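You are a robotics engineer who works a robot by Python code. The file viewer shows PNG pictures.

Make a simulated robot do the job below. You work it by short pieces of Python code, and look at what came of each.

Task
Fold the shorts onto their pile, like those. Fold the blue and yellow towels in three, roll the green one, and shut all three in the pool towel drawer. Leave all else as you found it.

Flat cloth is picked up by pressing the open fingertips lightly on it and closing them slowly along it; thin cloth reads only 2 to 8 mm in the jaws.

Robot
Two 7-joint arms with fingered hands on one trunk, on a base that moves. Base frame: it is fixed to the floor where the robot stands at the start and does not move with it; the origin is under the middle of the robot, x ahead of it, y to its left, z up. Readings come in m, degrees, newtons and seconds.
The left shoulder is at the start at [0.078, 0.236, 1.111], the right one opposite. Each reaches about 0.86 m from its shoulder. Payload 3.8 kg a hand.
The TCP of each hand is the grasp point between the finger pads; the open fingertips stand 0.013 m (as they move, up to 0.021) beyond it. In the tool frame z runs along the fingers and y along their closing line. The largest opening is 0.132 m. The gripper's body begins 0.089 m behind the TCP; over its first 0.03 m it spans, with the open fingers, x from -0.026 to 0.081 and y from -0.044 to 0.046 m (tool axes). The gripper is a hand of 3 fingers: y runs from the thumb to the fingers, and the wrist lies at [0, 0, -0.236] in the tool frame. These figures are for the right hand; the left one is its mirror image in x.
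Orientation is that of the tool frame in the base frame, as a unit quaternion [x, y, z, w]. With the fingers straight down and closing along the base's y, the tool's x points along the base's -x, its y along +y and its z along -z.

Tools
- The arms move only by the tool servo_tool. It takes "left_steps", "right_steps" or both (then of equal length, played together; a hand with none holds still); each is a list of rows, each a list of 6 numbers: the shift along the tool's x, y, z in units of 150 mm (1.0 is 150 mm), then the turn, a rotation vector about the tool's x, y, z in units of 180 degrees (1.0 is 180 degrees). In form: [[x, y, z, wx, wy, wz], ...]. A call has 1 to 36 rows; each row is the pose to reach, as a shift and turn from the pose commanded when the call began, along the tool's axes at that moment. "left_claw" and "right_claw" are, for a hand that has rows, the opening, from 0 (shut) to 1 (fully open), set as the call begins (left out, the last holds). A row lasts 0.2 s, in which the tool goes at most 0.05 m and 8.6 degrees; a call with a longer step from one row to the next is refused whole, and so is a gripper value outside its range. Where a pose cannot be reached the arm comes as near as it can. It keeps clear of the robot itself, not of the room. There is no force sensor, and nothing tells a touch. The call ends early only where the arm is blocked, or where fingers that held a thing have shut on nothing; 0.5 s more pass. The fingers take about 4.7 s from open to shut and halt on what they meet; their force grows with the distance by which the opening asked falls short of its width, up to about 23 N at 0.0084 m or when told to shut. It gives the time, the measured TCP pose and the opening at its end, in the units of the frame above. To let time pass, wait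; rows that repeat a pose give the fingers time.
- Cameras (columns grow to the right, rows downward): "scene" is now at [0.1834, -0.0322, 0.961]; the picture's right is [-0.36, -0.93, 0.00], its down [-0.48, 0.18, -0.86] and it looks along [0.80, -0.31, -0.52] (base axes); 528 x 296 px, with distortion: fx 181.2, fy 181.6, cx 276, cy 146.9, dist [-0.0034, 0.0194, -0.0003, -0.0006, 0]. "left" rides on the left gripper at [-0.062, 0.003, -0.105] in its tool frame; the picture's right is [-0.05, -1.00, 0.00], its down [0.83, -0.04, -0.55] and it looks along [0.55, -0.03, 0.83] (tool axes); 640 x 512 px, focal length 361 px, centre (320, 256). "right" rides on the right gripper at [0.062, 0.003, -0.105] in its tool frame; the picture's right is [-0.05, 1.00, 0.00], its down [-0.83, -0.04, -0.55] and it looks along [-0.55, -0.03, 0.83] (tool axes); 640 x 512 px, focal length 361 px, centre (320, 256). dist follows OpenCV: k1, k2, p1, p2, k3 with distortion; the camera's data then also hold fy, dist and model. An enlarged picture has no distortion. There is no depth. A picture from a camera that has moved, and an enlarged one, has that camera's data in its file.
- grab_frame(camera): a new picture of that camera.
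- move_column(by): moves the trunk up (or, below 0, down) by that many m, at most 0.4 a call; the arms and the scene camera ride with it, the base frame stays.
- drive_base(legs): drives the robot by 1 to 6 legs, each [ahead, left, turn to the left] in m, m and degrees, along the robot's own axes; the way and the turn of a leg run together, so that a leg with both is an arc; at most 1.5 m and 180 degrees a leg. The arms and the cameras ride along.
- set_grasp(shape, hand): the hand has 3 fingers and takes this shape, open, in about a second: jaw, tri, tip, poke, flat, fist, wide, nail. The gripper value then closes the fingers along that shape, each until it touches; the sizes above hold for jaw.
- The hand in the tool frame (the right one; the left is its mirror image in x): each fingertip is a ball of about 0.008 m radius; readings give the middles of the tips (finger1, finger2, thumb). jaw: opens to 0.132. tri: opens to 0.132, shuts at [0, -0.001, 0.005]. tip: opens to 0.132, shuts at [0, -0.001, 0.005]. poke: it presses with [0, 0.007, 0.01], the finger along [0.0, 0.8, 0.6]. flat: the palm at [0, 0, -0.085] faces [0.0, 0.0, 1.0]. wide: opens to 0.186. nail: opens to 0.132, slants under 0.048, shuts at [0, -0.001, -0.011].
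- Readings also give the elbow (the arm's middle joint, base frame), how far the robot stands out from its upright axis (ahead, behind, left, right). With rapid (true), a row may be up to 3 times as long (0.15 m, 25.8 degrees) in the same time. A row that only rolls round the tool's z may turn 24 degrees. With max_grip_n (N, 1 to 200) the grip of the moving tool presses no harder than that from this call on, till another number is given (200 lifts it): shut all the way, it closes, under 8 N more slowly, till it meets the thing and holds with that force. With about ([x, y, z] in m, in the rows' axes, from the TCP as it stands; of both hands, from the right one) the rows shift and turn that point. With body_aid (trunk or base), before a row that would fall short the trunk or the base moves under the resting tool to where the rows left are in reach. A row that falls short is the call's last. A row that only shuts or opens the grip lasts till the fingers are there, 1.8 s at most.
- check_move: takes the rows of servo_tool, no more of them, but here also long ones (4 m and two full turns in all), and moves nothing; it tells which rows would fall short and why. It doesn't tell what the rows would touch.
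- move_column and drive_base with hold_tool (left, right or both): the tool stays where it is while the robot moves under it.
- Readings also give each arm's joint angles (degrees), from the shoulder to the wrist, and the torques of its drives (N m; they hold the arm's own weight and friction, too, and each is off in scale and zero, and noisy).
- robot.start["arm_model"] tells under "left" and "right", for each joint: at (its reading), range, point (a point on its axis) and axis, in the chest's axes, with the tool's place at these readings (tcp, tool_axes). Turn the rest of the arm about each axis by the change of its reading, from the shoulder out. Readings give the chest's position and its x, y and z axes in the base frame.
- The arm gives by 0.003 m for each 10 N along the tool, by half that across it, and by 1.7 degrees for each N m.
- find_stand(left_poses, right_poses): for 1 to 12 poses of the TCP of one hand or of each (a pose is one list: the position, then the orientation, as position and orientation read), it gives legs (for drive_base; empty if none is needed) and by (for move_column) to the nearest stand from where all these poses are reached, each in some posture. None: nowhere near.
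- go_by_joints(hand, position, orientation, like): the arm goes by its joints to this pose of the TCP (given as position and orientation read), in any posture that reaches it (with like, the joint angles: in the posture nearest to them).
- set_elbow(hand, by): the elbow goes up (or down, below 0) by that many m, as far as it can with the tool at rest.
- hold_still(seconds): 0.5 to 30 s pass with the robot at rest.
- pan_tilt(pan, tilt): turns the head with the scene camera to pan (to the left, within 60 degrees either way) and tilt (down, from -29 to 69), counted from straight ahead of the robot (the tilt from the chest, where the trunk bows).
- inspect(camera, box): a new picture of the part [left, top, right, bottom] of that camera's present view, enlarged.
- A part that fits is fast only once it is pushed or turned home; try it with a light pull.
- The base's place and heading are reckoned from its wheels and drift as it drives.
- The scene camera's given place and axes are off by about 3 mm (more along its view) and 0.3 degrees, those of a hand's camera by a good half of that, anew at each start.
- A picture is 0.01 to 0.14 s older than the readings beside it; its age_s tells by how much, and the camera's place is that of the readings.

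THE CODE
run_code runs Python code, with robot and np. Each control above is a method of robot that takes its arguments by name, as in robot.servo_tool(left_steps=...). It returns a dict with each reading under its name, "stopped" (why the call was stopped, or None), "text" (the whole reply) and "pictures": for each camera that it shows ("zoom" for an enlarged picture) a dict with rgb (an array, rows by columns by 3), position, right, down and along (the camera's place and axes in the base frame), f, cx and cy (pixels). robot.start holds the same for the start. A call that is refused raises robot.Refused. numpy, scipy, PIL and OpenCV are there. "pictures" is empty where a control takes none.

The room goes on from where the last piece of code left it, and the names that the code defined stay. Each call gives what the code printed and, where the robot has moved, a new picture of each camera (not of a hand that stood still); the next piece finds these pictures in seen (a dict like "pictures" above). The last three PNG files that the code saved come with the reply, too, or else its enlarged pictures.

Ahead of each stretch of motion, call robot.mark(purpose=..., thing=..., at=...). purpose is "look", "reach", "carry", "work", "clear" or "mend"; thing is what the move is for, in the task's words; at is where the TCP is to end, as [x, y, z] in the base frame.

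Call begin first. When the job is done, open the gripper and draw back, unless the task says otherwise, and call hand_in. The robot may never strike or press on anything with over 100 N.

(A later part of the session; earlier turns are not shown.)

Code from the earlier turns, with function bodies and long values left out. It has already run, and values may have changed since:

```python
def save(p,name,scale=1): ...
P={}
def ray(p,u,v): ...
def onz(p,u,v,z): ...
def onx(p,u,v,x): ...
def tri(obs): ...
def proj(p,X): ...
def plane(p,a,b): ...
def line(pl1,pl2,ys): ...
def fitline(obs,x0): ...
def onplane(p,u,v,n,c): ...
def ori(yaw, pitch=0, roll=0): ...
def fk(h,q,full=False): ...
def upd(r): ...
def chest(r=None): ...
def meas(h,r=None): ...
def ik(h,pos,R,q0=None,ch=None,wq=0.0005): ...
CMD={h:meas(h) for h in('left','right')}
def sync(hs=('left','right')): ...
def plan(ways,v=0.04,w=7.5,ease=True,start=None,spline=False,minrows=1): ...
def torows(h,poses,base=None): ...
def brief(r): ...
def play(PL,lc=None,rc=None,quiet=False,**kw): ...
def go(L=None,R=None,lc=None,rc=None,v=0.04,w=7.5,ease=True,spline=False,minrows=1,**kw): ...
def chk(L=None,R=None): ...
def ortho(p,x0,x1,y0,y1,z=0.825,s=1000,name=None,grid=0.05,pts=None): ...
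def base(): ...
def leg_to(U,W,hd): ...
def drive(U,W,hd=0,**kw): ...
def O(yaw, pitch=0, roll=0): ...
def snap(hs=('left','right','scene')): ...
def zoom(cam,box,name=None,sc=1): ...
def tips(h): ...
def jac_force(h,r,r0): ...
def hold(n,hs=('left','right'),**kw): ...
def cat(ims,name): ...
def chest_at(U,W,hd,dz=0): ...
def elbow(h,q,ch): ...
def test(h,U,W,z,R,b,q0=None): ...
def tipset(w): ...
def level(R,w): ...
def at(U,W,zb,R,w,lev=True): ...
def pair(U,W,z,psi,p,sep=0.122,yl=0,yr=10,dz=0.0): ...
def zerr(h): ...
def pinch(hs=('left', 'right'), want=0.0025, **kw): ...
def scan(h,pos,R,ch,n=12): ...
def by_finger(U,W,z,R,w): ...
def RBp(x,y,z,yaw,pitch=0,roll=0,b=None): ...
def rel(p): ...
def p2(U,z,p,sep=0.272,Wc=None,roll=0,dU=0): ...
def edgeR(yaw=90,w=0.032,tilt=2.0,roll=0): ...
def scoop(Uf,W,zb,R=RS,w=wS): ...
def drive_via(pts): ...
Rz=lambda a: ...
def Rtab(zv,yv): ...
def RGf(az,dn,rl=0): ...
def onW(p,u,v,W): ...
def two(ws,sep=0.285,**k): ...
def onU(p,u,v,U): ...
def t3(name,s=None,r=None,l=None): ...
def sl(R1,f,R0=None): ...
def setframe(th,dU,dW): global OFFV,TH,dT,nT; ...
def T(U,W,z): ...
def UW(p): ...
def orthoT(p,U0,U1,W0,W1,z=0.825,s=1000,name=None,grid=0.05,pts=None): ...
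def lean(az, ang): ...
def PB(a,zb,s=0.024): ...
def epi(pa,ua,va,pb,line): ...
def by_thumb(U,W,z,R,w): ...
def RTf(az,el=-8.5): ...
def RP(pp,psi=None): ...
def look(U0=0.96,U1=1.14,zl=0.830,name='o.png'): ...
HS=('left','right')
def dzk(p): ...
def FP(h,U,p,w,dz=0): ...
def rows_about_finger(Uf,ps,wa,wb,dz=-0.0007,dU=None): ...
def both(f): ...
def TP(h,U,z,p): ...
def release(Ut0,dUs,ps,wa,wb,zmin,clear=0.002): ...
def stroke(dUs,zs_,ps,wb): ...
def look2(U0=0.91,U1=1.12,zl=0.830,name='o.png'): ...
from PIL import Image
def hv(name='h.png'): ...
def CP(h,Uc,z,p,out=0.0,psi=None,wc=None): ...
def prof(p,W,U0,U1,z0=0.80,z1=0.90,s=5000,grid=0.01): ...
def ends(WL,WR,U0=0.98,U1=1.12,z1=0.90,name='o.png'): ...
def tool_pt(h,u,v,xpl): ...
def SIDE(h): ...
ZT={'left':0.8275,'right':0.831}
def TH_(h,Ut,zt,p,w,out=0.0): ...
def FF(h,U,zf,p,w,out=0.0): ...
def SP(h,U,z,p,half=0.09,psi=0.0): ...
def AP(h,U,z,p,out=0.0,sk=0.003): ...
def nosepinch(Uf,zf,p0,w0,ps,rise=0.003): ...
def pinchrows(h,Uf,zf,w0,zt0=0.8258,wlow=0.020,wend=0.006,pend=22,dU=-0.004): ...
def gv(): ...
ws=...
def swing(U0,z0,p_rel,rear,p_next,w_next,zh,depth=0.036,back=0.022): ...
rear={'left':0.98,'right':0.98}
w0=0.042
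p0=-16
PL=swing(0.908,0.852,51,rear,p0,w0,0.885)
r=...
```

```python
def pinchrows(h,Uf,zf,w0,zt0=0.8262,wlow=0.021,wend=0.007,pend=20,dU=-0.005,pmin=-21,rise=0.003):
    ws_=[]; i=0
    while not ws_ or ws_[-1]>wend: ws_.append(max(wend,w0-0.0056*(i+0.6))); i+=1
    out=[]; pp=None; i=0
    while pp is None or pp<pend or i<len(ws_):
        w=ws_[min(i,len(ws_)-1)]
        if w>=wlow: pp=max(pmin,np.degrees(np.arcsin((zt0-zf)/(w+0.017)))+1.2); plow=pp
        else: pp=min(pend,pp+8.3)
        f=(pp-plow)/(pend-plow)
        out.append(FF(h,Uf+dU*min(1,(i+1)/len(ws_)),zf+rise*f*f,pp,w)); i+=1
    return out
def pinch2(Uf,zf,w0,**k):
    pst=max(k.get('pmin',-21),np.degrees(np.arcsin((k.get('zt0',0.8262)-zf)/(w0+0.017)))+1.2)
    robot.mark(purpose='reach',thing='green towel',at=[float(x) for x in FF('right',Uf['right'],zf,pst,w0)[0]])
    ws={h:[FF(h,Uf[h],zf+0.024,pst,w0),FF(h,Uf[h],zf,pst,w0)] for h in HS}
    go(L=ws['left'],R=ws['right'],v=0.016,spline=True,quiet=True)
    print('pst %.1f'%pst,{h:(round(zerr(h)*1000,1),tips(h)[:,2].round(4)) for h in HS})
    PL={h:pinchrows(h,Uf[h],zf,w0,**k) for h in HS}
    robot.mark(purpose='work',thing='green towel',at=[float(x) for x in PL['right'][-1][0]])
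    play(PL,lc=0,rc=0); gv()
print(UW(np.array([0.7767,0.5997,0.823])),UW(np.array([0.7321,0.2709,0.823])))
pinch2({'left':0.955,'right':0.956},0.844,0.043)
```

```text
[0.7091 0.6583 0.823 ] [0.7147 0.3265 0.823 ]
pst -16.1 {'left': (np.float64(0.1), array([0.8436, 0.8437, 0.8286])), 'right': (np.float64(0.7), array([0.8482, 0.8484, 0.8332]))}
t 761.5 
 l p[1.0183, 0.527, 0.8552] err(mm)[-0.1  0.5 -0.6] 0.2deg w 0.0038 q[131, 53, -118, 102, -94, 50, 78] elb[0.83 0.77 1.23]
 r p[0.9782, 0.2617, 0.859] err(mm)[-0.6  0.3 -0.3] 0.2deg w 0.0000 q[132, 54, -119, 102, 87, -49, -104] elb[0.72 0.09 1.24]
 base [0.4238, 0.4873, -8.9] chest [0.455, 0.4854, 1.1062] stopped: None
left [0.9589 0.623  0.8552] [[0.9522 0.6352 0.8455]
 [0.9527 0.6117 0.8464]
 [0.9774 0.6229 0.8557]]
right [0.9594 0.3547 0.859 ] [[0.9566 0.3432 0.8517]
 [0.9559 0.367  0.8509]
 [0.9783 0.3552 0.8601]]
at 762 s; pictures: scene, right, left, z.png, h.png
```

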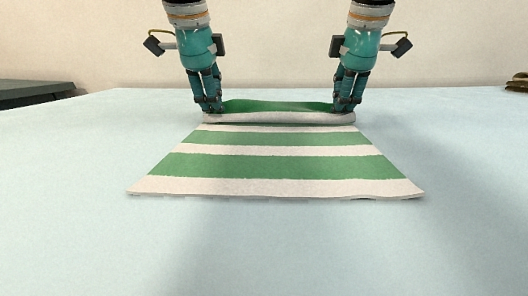

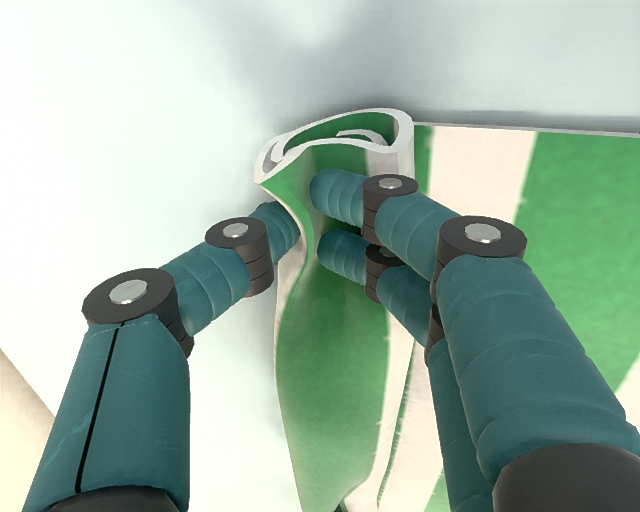

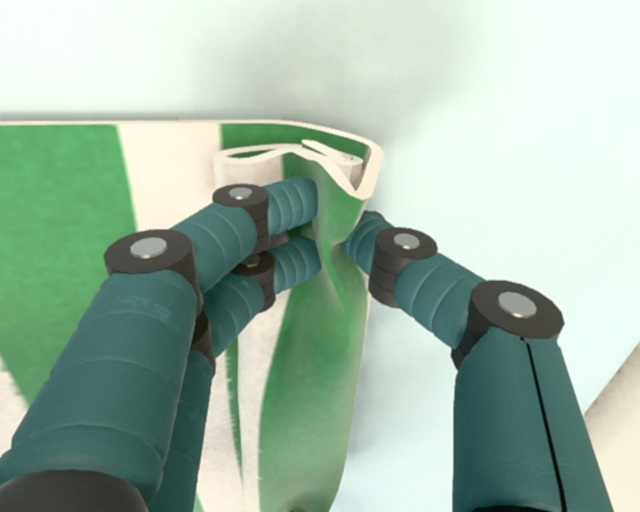

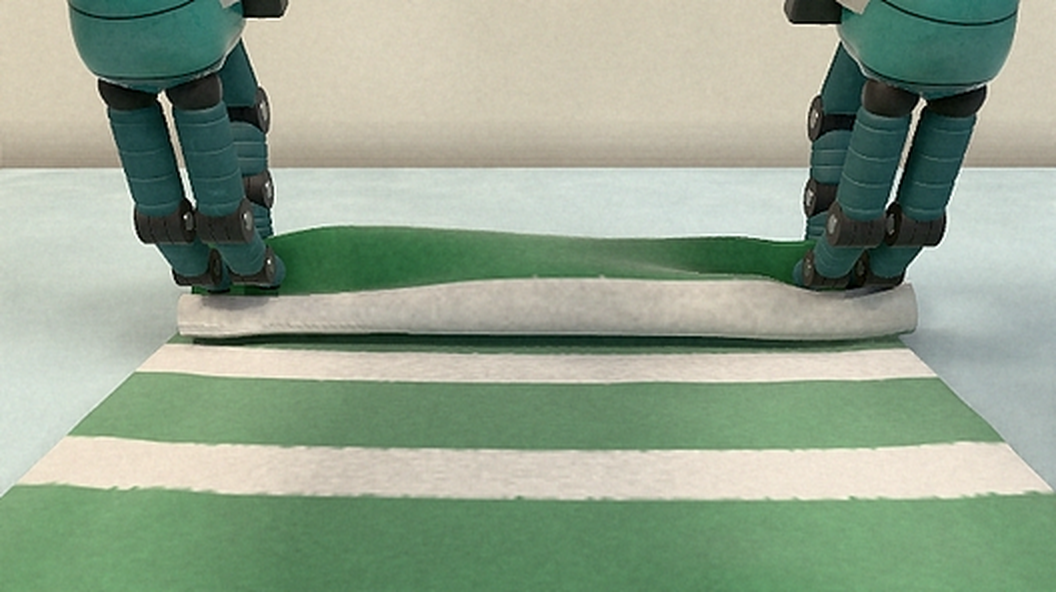

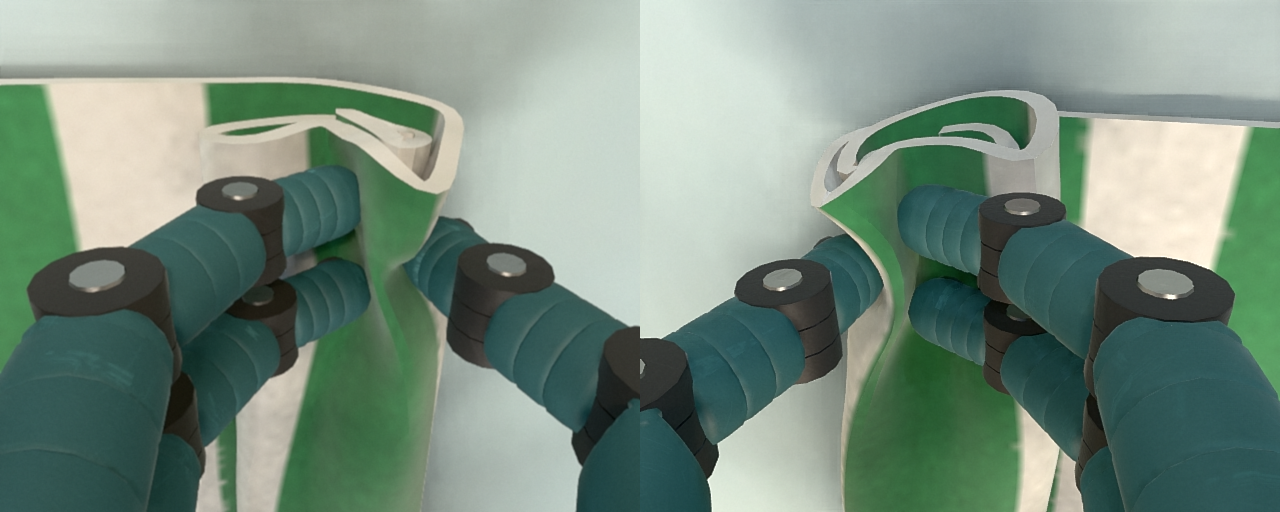

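```python
def arc(U0,pts):
    ws={h:[AP(h,U0+du,z,p_,sk=0) for du,z,p_ in pts] for h in HS}
    r=chk(L=ws['left'],R=ws['right'])
    if 'every row' in r['text']:
        robot.mark(purpose='work',thing='green towel',at=[float(x) for x in ws['right'][-1][0]])
        go(L=ws['left'],R=ws['right'],v=0.016,w=5.5,spline=True)
        gv()
arc(0.959,[(-0.008,0.873,28),(-0.031,0.884,36),(-0.058,0.879,44),(-0.083,0.867,49),(-0.105,0.853,52)])
```

```text
every row is in reach
left fingertips at the last pose, as now bent (base frame): [[0.917, 0.554, 0.844], [0.915, 0.53, 0.845], [0.929, 0.54, 0.863]]
right fingertips at the last pose, as now bent (base frame): [[0.875, 0.265, 0.849], [0.878, 0.289, 0.848], [0.888, 0.276, 0.865]]
t 765.0 
 l p[0.9149, 0.5426, 0.8533] err(mm)[0.3 0.2 0.3] 0.1deg w 0.0023 q[126, 50, -123, 141, -156, 85, 137] elb[0.85 0.76 1.19]
 r p[0.874, 0.2776, 0.8561] err(mm)[-0.   0.1  0.1] 0.2deg w 0.0000 q[125, 54, -124, 142, 22, -84, -45] elb[0.73 0.08 1.19]
 base [0.4238, 0.4873, -8.9] chest [0.4567, 0.4852, 1.1019] stopped: None
left [0.8543 0.6227 0.8533] [[0.8551 0.6347 0.8464]
 [0.8551 0.6105 0.8462]
 [0.8678 0.622  0.8623]]
right [0.854  0.3546 0.8561] [[0.8556 0.3426 0.8511]
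 [0.8554 0.3666 0.8488]
 [0.8685 0.355  0.8641]]
at 765 s; pictures: scene, right, left, z.png, h.png
```

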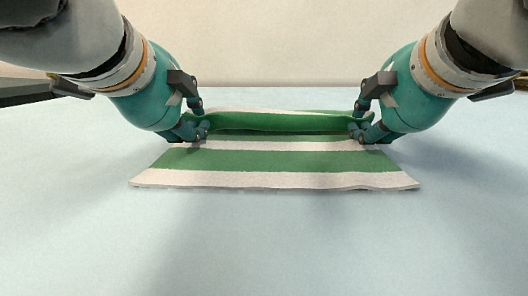

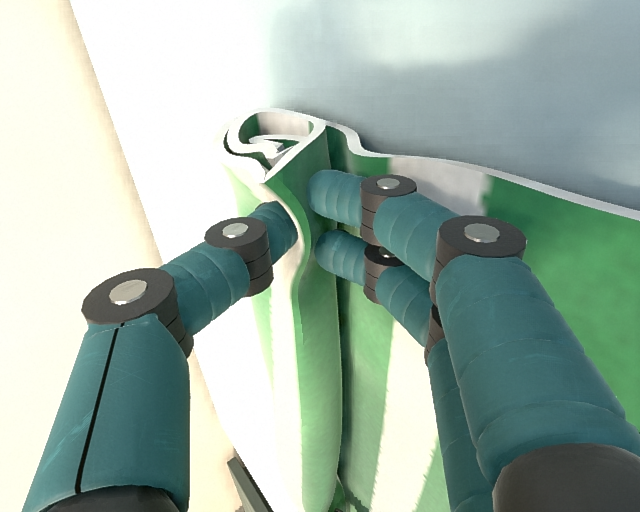

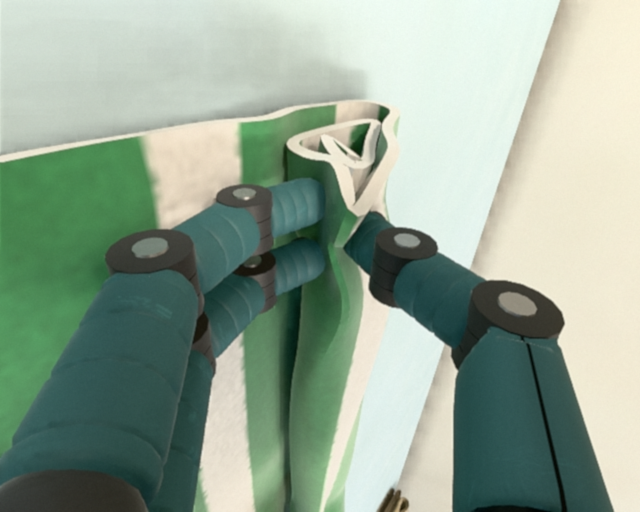

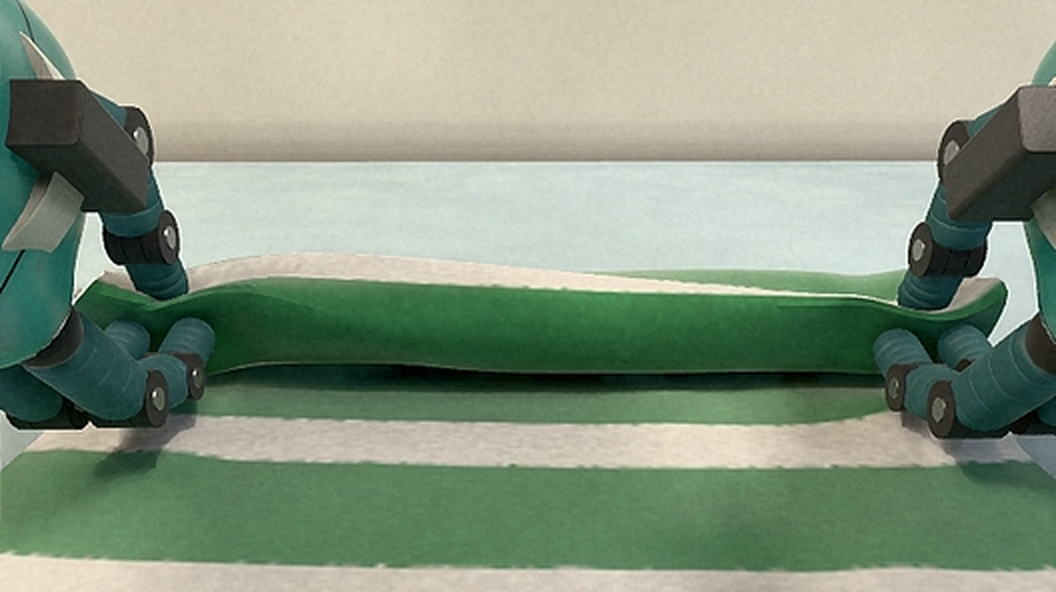

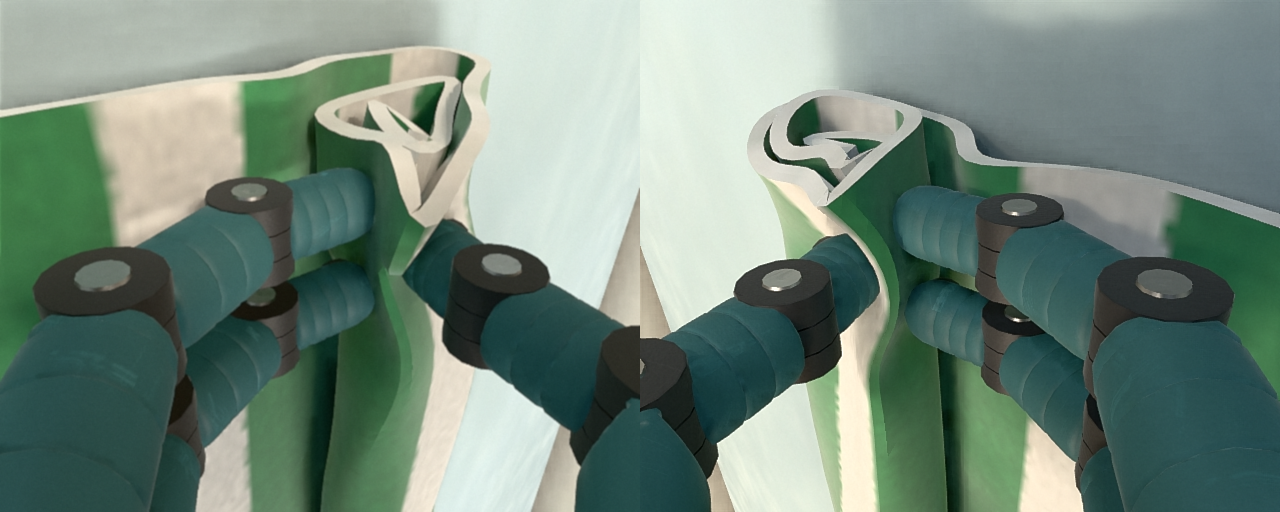

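```python
rear={'left':0.928,'right':0.928}; w0=0.046; p0=-18
PL=swing(0.854,0.853,52,rear,p0,w0,0.892,depth=0.038,back=0.024)
r=chk(L=PL['left'],R=PL['right'])
if 'every row' in r['text']:
    robot.mark(purpose='reach',thing='green towel',at=[float(x) for x in PL['right'][-1][0]])
    play(PL,lc=w0/0.132,rc=w0/0.132)
    r=upd(robot.drive_base(legs=[[-0.045,0,0]],hold_tool='both')); sync(); brief(r); print(UW(base()[:2]))
    hv(); zoom('scene',[165,60,385,190],'z.png',2); look2(0.80,0.99,zl=0.840)
```

```text
every row is in reach
left fingertips at the last pose, as now bent (base frame): [[0.977, 0.545, 0.884], [0.973, 0.521, 0.884], [0.995, 0.53, 0.878]]
right fingertips at the last pose, as now bent (base frame): [[0.935, 0.256, 0.887], [0.936, 0.28, 0.887], [0.954, 0.265, 0.88]]
t 768.0 
 l p[0.981, 0.5315, 0.8878] err(mm)[ 0.1 -0.8  0.4] 0.5deg w 0.0470 q[124, 44, -108, 67, -51, 86, 40] elb[0.85 0.73 1.19]
 r p[0.9399, 0.2676, 0.8905] err(mm)[-0.4  0.3 -0.4] 0.1deg w 0.0473 q[126, 45, -110, 68, 130, -85, -142] elb[0.76 0.13 1.2 ]
 base [0.4238, 0.4873, -8.9] chest [0.4559, 0.485, 1.1041] stopped: None
t 769.4 
 l p[0.9796, 0.5324, 0.8879] err(mm)[0. 0. 0.] 0.0deg w 0.0470 q[121, 35, -107, 46, -51, 93, 30] elb[0.81 0.69 1.16]
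 r p[0.9396, 0.2681, 0.8908] err(mm)[0. 0. 0.] 0.0deg w 0.0473 q[122, 37, -108, 47, 129, -92, -151] elb[0.73 0.17 1.17]
 base [0.3802, 0.4959, -8.9] chest [0.4101, 0.4925, 1.1043] stopped: None
[0.3328 0.4957]
at 769 s; pictures: scene, right, left, h.png, z.png, o.png
```

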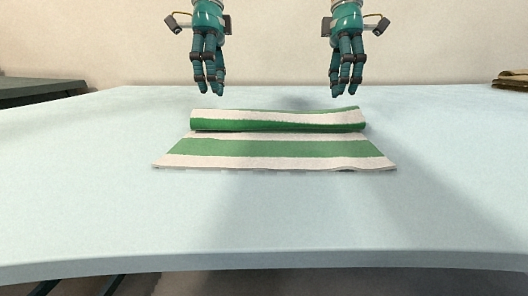

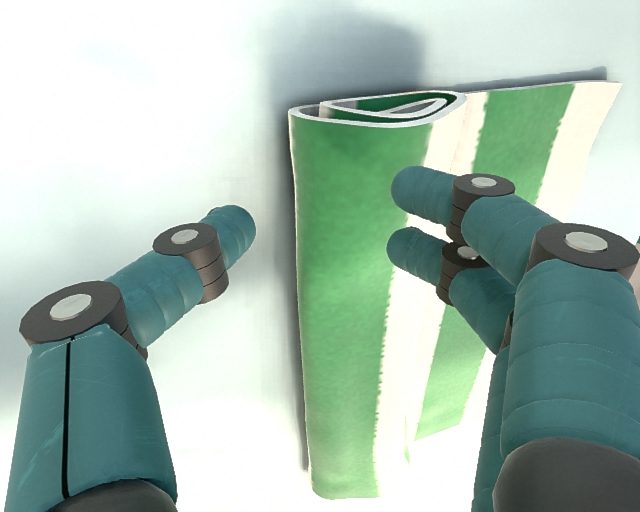

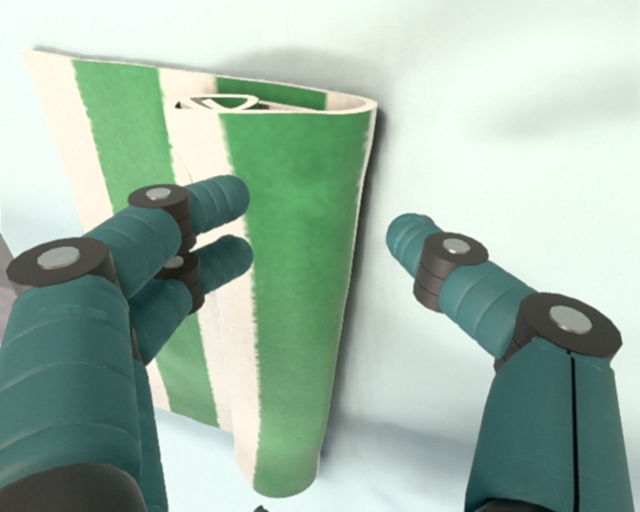

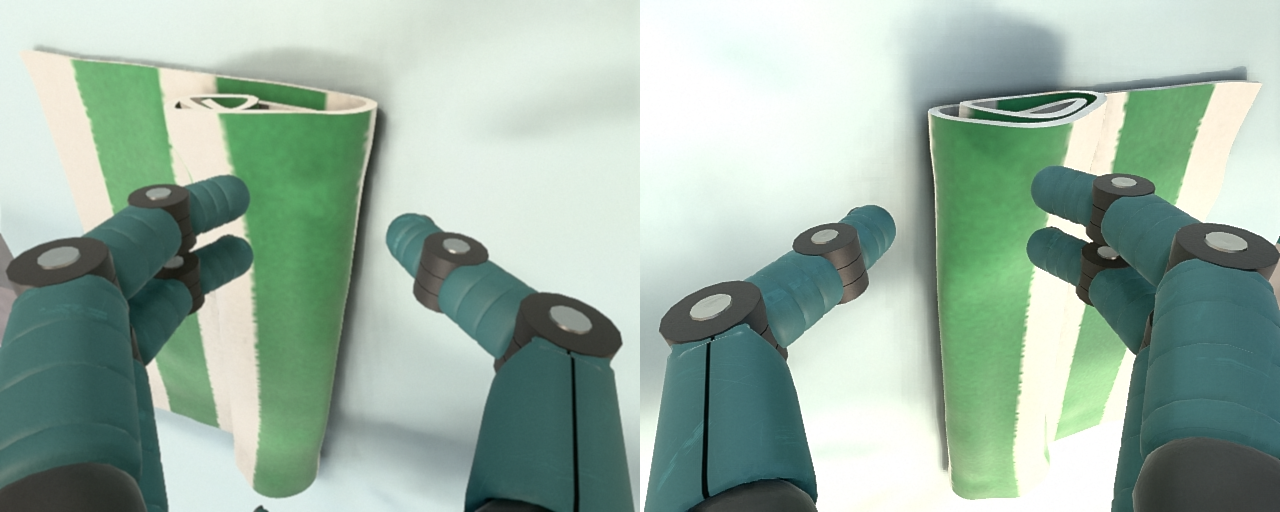

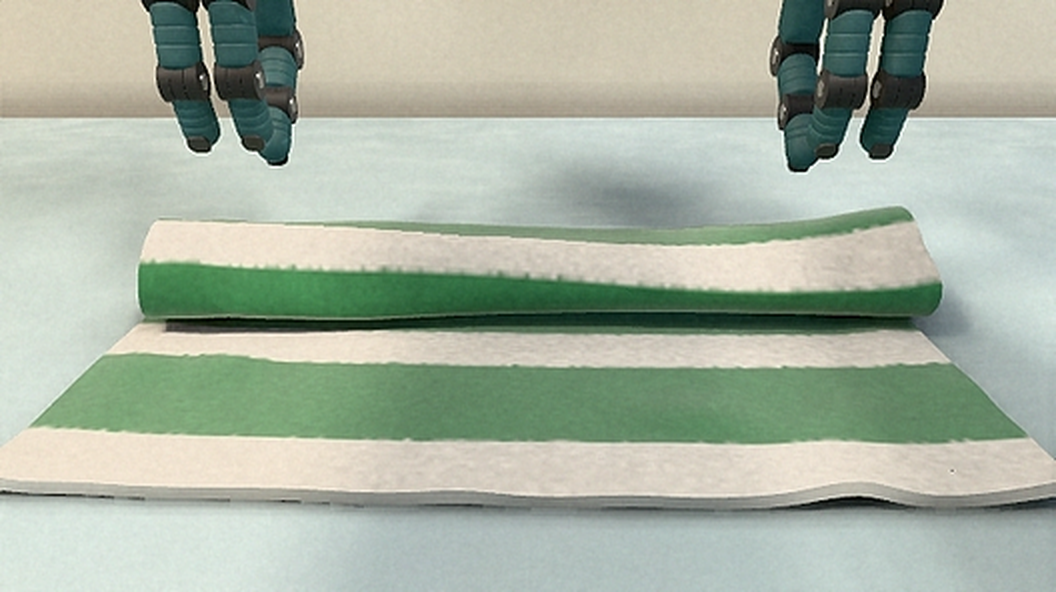

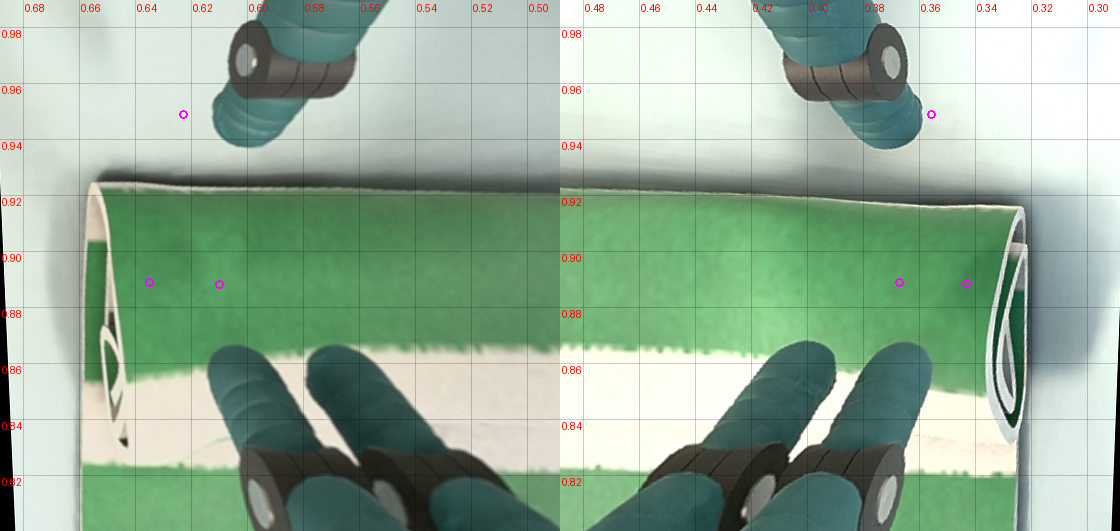

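```python
a=zoom('left',[160,60,400,150]); b=zoom('right',[270,60,490,150])
Image.fromarray(np.vstack([a['rgb'],b['rgb']])).save('h.png')
print(a['rgb'].shape)
a=zoom('left',[200,420,360,512]); b=zoom('right',[280,420,440,512])
Image.fromarray(np.hstack([a['rgb'],b['rgb']])).save('h2.png')
for h in HS: print(h,UW(P[h]['position']))
zs=zoom('scene',[175,95,385,180],'z.png',2)
for (u,v) in [(152,165),(397,168)]: print(UW(onz(P['scene'],u,v,0.823)))
```

```text
(512, 640, 3)
left [0.9492 0.6833 0.9897]
right [0.9497 0.2923 0.9916]
[0.7343 0.6686 0.823 ]
[0.7257 0.3302 0.823 ]
at 769 s; pictures: h.png, h2.png, z.png
```

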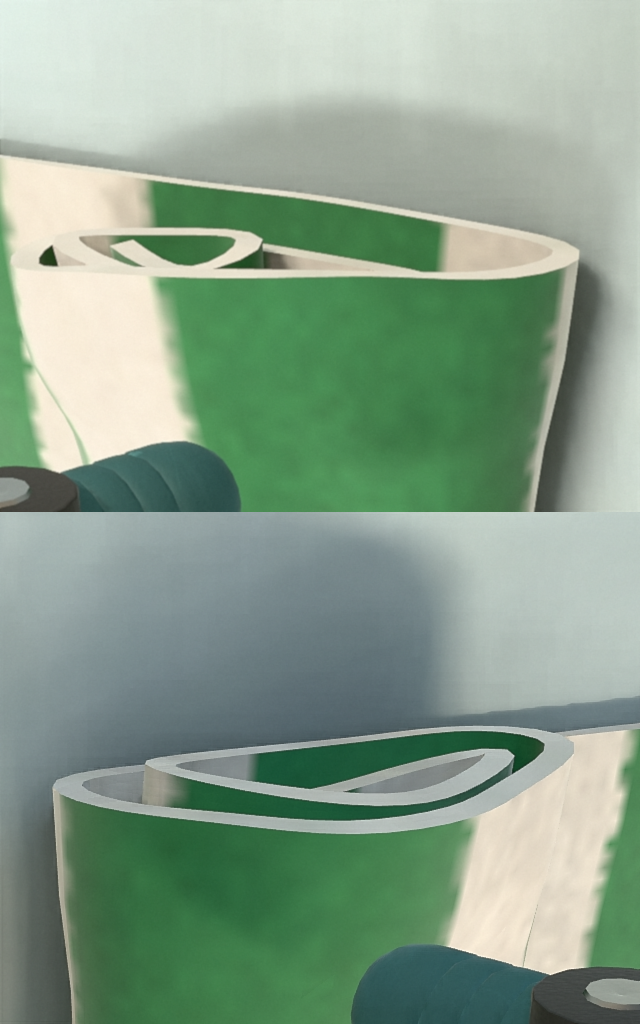

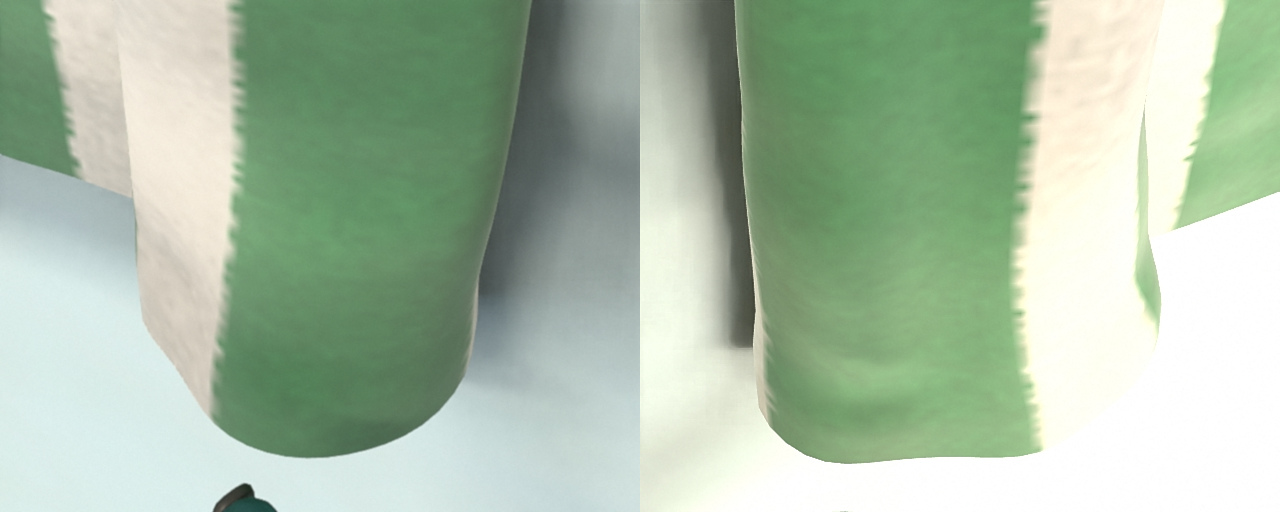

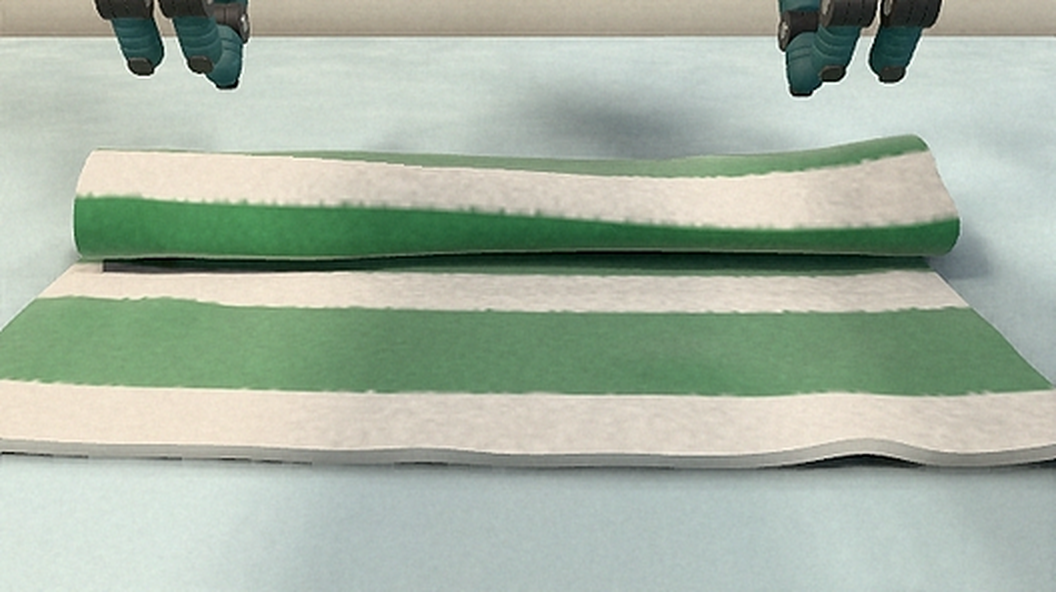

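```python
Wc=0.4905; SEP=0.268
Uf={'left':0.824,'right':0.820}; w0=0.054; p0=2; zf=0.839
ws={h:[FF(h,Uf[h]+0.02,0.888,-6,w0),FF(h,Uf[h],0.868,p0,w0),FF(h,Uf[h],zf,p0,w0)] for h in HS}
def CL(h,U,z,p): return (T(U,Wc+SIDE(h)*SEP/2,z+ZT[h]-ZT['left']),RP(p))
Um={h:UW(ws[h][-1][0])[0] for h in HS}; zm=UW(ws['left'][-1][0])[2]; print(Um,zm)
ps=[2,2,2,2,2,4,7,11,15,18]; dz=[0,0,0,0,0.001,0.002,0.004,0.006,0.008,0.010]
PL={h:[CL(h,Um[h]-0.0006*i,zm+dz[i],p_) for i,p_ in enumerate(ps)] for h in HS}
r=chk(L=ws['left']+PL['left'][-1:],R=ws['right']+PL['right'][-1:])
if 'every row' in r['text']:
    robot.mark(purpose='reach',thing='green towel',at=[float(x) for x in ws['right'][-1][0]])
    go(L=ws['left'],R=ws['right'],lc=w0/0.132,rc=w0/0.132,v=0.018,spline=True,quiet=True)
    print({h:(round(zerr(h)*1000,1),tips(h)[:,2].round(4)) for h in HS}); hv('h0.png')
    robot.mark(purpose='work',thing='green towel',at=[float(x) for x in PL['right'][-1][0]])
    play(PL,lc=0,rc=0); gv()
```

```text
{'left': np.float64(0.8587972015628151), 'right': np.float64(0.8547972015628152)} 0.8454183146850868
every row is in reach
left fingertips at the last pose, as now bent (base frame): [[0.889, 0.56, 0.841], [0.885, 0.537, 0.841], [0.946, 0.54, 0.861]]
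right fingertips at the last pose, as now bent (base frame): [[0.841, 0.272, 0.844], [0.844, 0.296, 0.844], [0.902, 0.275, 0.865]]
{'left': (np.float64(0.2), array([0.8395, 0.8391, 0.8431])), 'right': (np.float64(1.4), array([0.8446, 0.8444, 0.8477]))}
t 776.5 
 l p[0.9152, 0.5439, 0.8552] err(mm)[ 0.9 -0.6 -0.2] 0.3deg w 0.0104 q[135, 56, -120, 114, -96, 51, 86] elb[0.78 0.79 1.25]
 r p[0.8708, 0.2799, 0.8593] err(mm)[ 1.  -0.3  0.4] 0.2deg w 0.0113 q[137, 58, -122, 115, 84, -50, -95] elb[0.66 0.09 1.25]
 base [0.3806, 0.4958, -8.9] chest [0.4114, 0.4919, 1.1036] stopped: None
left [0.8544 0.6241 0.8552] [[0.8544 0.636  0.8507]
 [0.8544 0.6119 0.8515]
 [0.8782 0.6239 0.859 ]]
right [0.8504 0.3564 0.8593] [[0.8509 0.3449 0.8547]
 [0.8521 0.3682 0.857 ]
 [0.8725 0.356  0.8625]]
at 776 s; pictures: scene, right, left, h0.png, z.png, h.png
```

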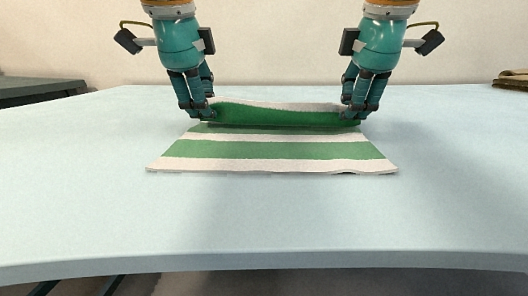

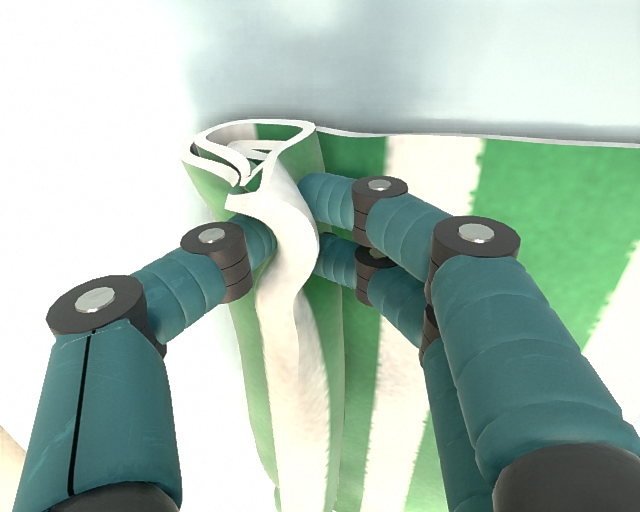

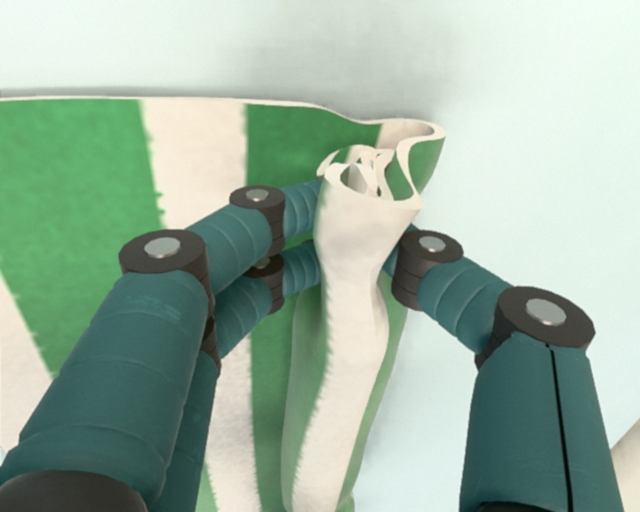

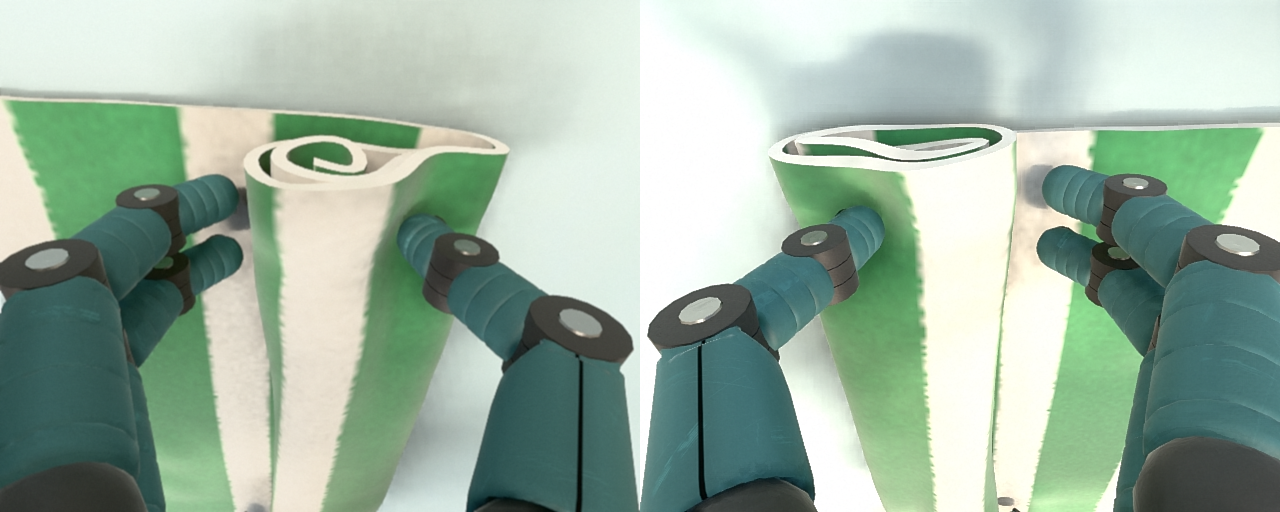

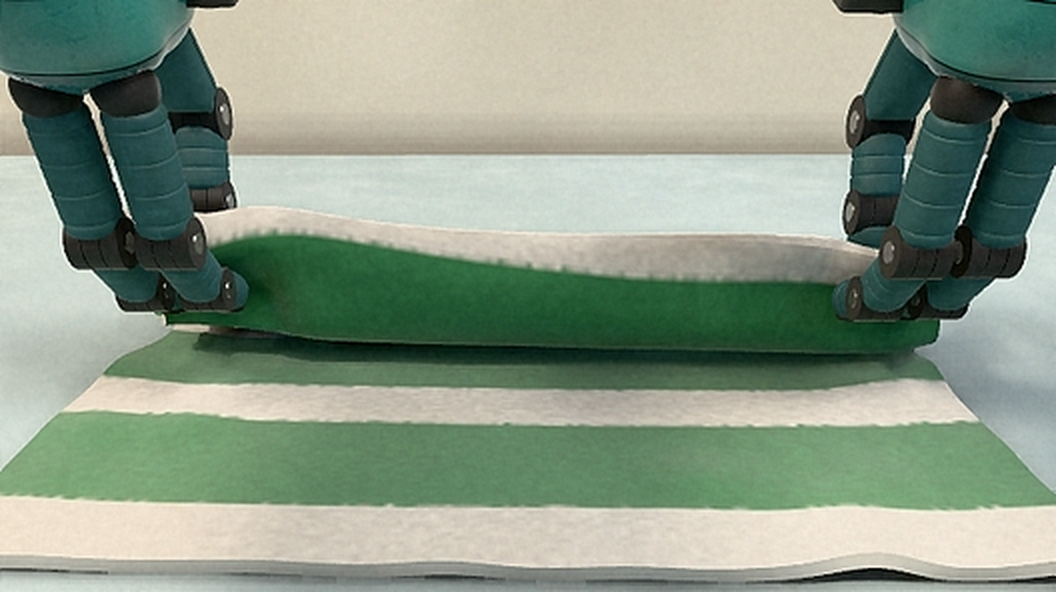

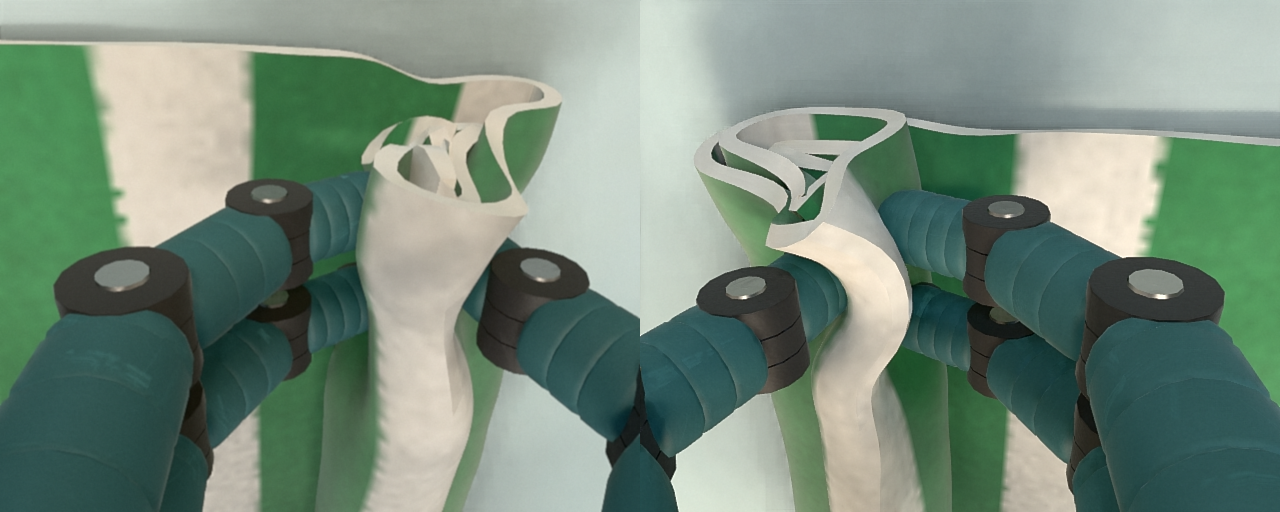

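```python
def CQ(h,U,z,p,out=0.0): return (T(U+0.002*SIDE(h),Wc+SIDE(h)*(SEP/2+out),z+ZT[h]-ZT['left']),RP(p))
SEP=0.270
ws={h:[CQ(h,0.856,0.885,28),CQ(h,0.868,0.897,41),CQ(h,0.884,0.884,50),CQ(h,0.886,0.872,53)] for h in HS}
r=chk(L=ws['left'],R=ws['right'])
if 'every row' in r['text']:
    robot.mark(purpose='work',thing='green towel',at=[float(x) for x in ws['right'][-1][0]])
    go(L=ws['left'],R=ws['right'],v=0.015,w=5.5,spline=True); gv()
```

```text
every row is in reach
left fingertips at the last pose, as now bent (base frame): [[0.954, 0.552, 0.868], [0.95, 0.528, 0.868], [0.967, 0.537, 0.888]]
right fingertips at the last pose, as now bent (base frame): [[0.906, 0.261, 0.873], [0.908, 0.285, 0.873], [0.92, 0.271, 0.891]]
t 778.7 
 l p[0.949, 0.5392, 0.8719] err(mm)[ 0.4 -1.  -0.1] 0.3deg w 0.0110 q[129, 54, -123, 128, -153, 71, 128] elb[0.79 0.79 1.21]
 r p[0.9048, 0.2746, 0.8758] err(mm)[1.  0.7 0.3] 0.2deg w 0.0110 q[130, 56, -124, 130, 26, -70, -52] elb[0.68 0.09 1.22]
 base [0.3806, 0.4958, -8.9] chest [0.4115, 0.4921, 1.1033] stopped: None
left [0.8885 0.6245 0.8719] [[0.8916 0.6362 0.8703]
 [0.8904 0.6119 0.8701]
 [0.9065 0.6246 0.8899]]
right [0.8849 0.3563 0.8758] [[0.8889 0.3447 0.8756]
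 [0.8866 0.3686 0.8761]
 [0.902  0.3559 0.8923]]
at 779 s; pictures: scene, right, left, z.png, h.png
```

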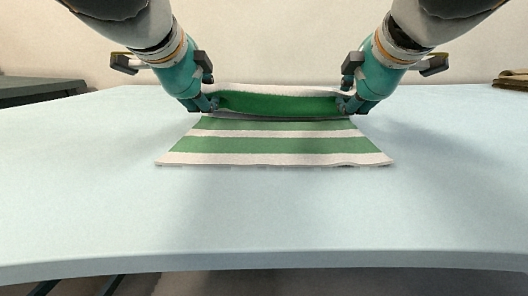

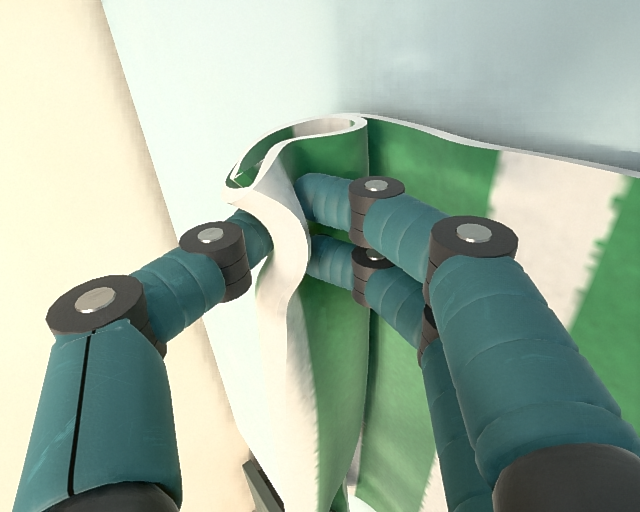

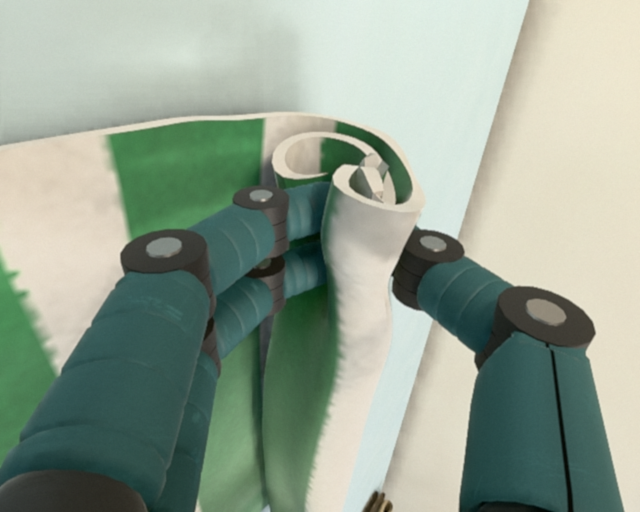

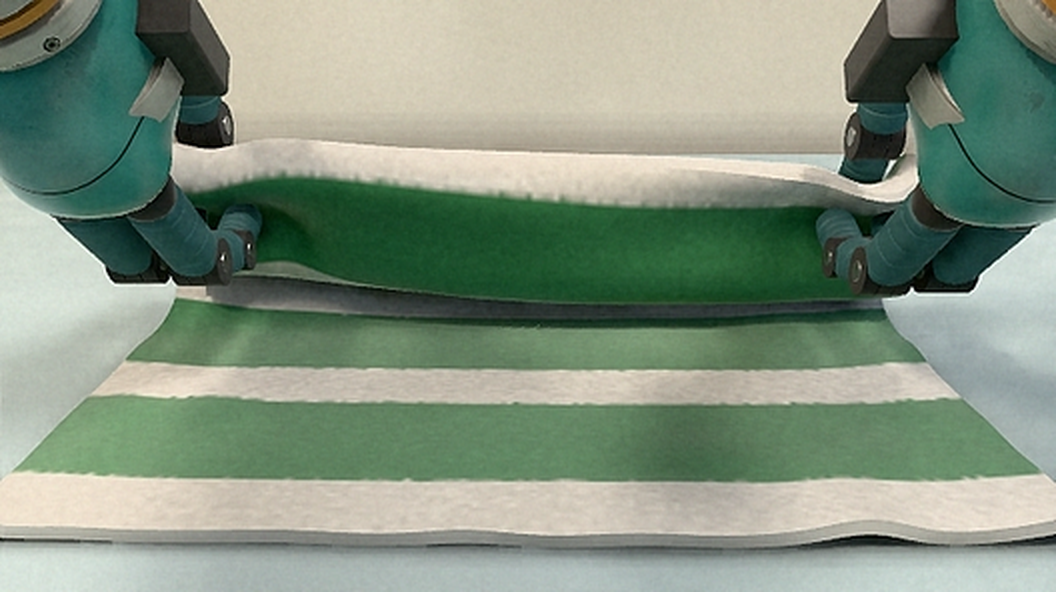

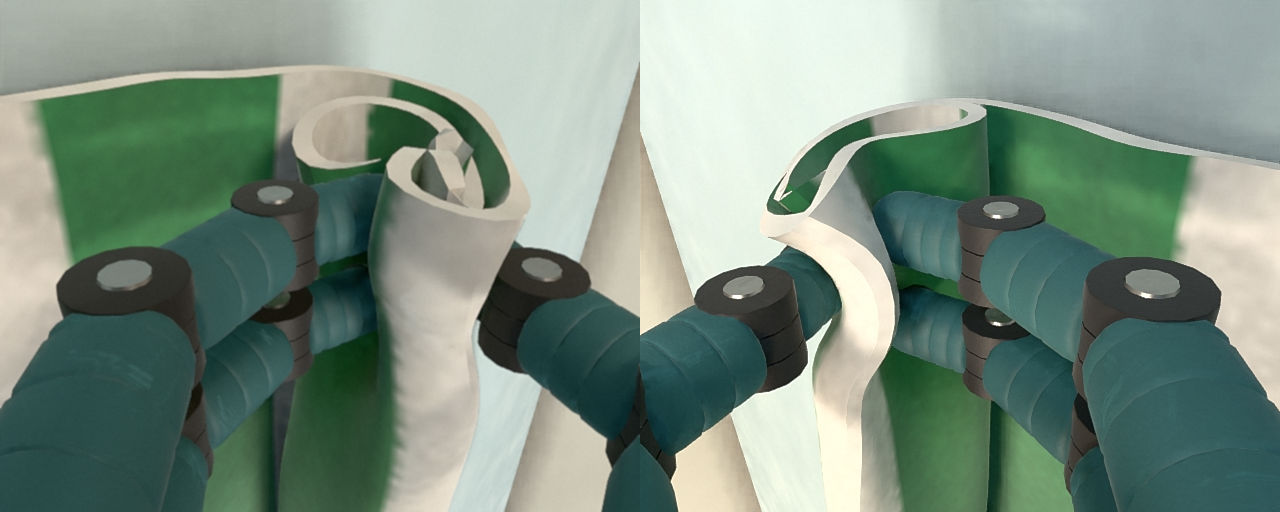

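```python
ws={h:[CQ(h,0.882,0.861,54),CQ(h,0.862,0.855,54),CQ(h,0.842,0.8515,54)] for h in HS}
rows=[(0.842,0.8525,0,54),(0.842,0.855,0,54),(0.843,0.8575,0.001,54),(0.843,0.859,0.006,53.5),(0.843,0.8595,0.018,53),(0.843,0.8595,0.033,52),(0.843,0.8595,0.048,50),(0.843,0.860,0.058,47),(0.843,0.861,0.063,43)]
PL={h:[CQ(h,u,z,p_,out=o) for u,z,o,p_ in rows] for h in HS}
r=chk(L=ws['left']+PL['left'],R=ws['right']+PL['right'])
if 'every row' in r['text']:
    robot.mark(purpose='work',thing='green towel',at=[float(x) for x in ws['right'][-1][0]])
    go(L=ws['left'],R=ws['right'],v=0.012,w=5.5,spline=True); gv()
```

```text
every row is in reach
left fingertips at the last pose, as now bent (base frame): [[0.921, 0.62, 0.859], [0.916, 0.597, 0.858], [0.937, 0.606, 0.875]]
right fingertips at the last pose, as now bent (base frame): [[0.854, 0.205, 0.863], [0.856, 0.229, 0.863], [0.871, 0.215, 0.878]]
t 780.5 
 l p[0.9058, 0.5457, 0.8511] err(mm)[ 0.7 -1.2 -0.4] 0.3deg w 0.0110 q[124, 51, -124, 135, -159, 80, 135] elb[0.8  0.78 1.19]
 r p[0.8615, 0.281, 0.8547] err(mm)[ 1.2  0.4 -0.3] 0.3deg w 0.0110 q[125, 54, -125, 136, 20, -80, -46] elb[0.69 0.09 1.2 ]
 base [0.3806, 0.4958, -8.9] chest [0.4113, 0.4922, 1.1045] stopped: None
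left [0.8448 0.6244 0.8511] [[0.848  0.6361 0.8495]
 [0.8467 0.6118 0.8494]
 [0.8625 0.6245 0.8694]]
right [0.8411 0.3561 0.8547] [[0.8452 0.3445 0.8546]
 [0.8428 0.3684 0.855 ]
 [0.858  0.3558 0.8715]]
at 781 s; pictures: scene, right, left, z.png, h.png
```

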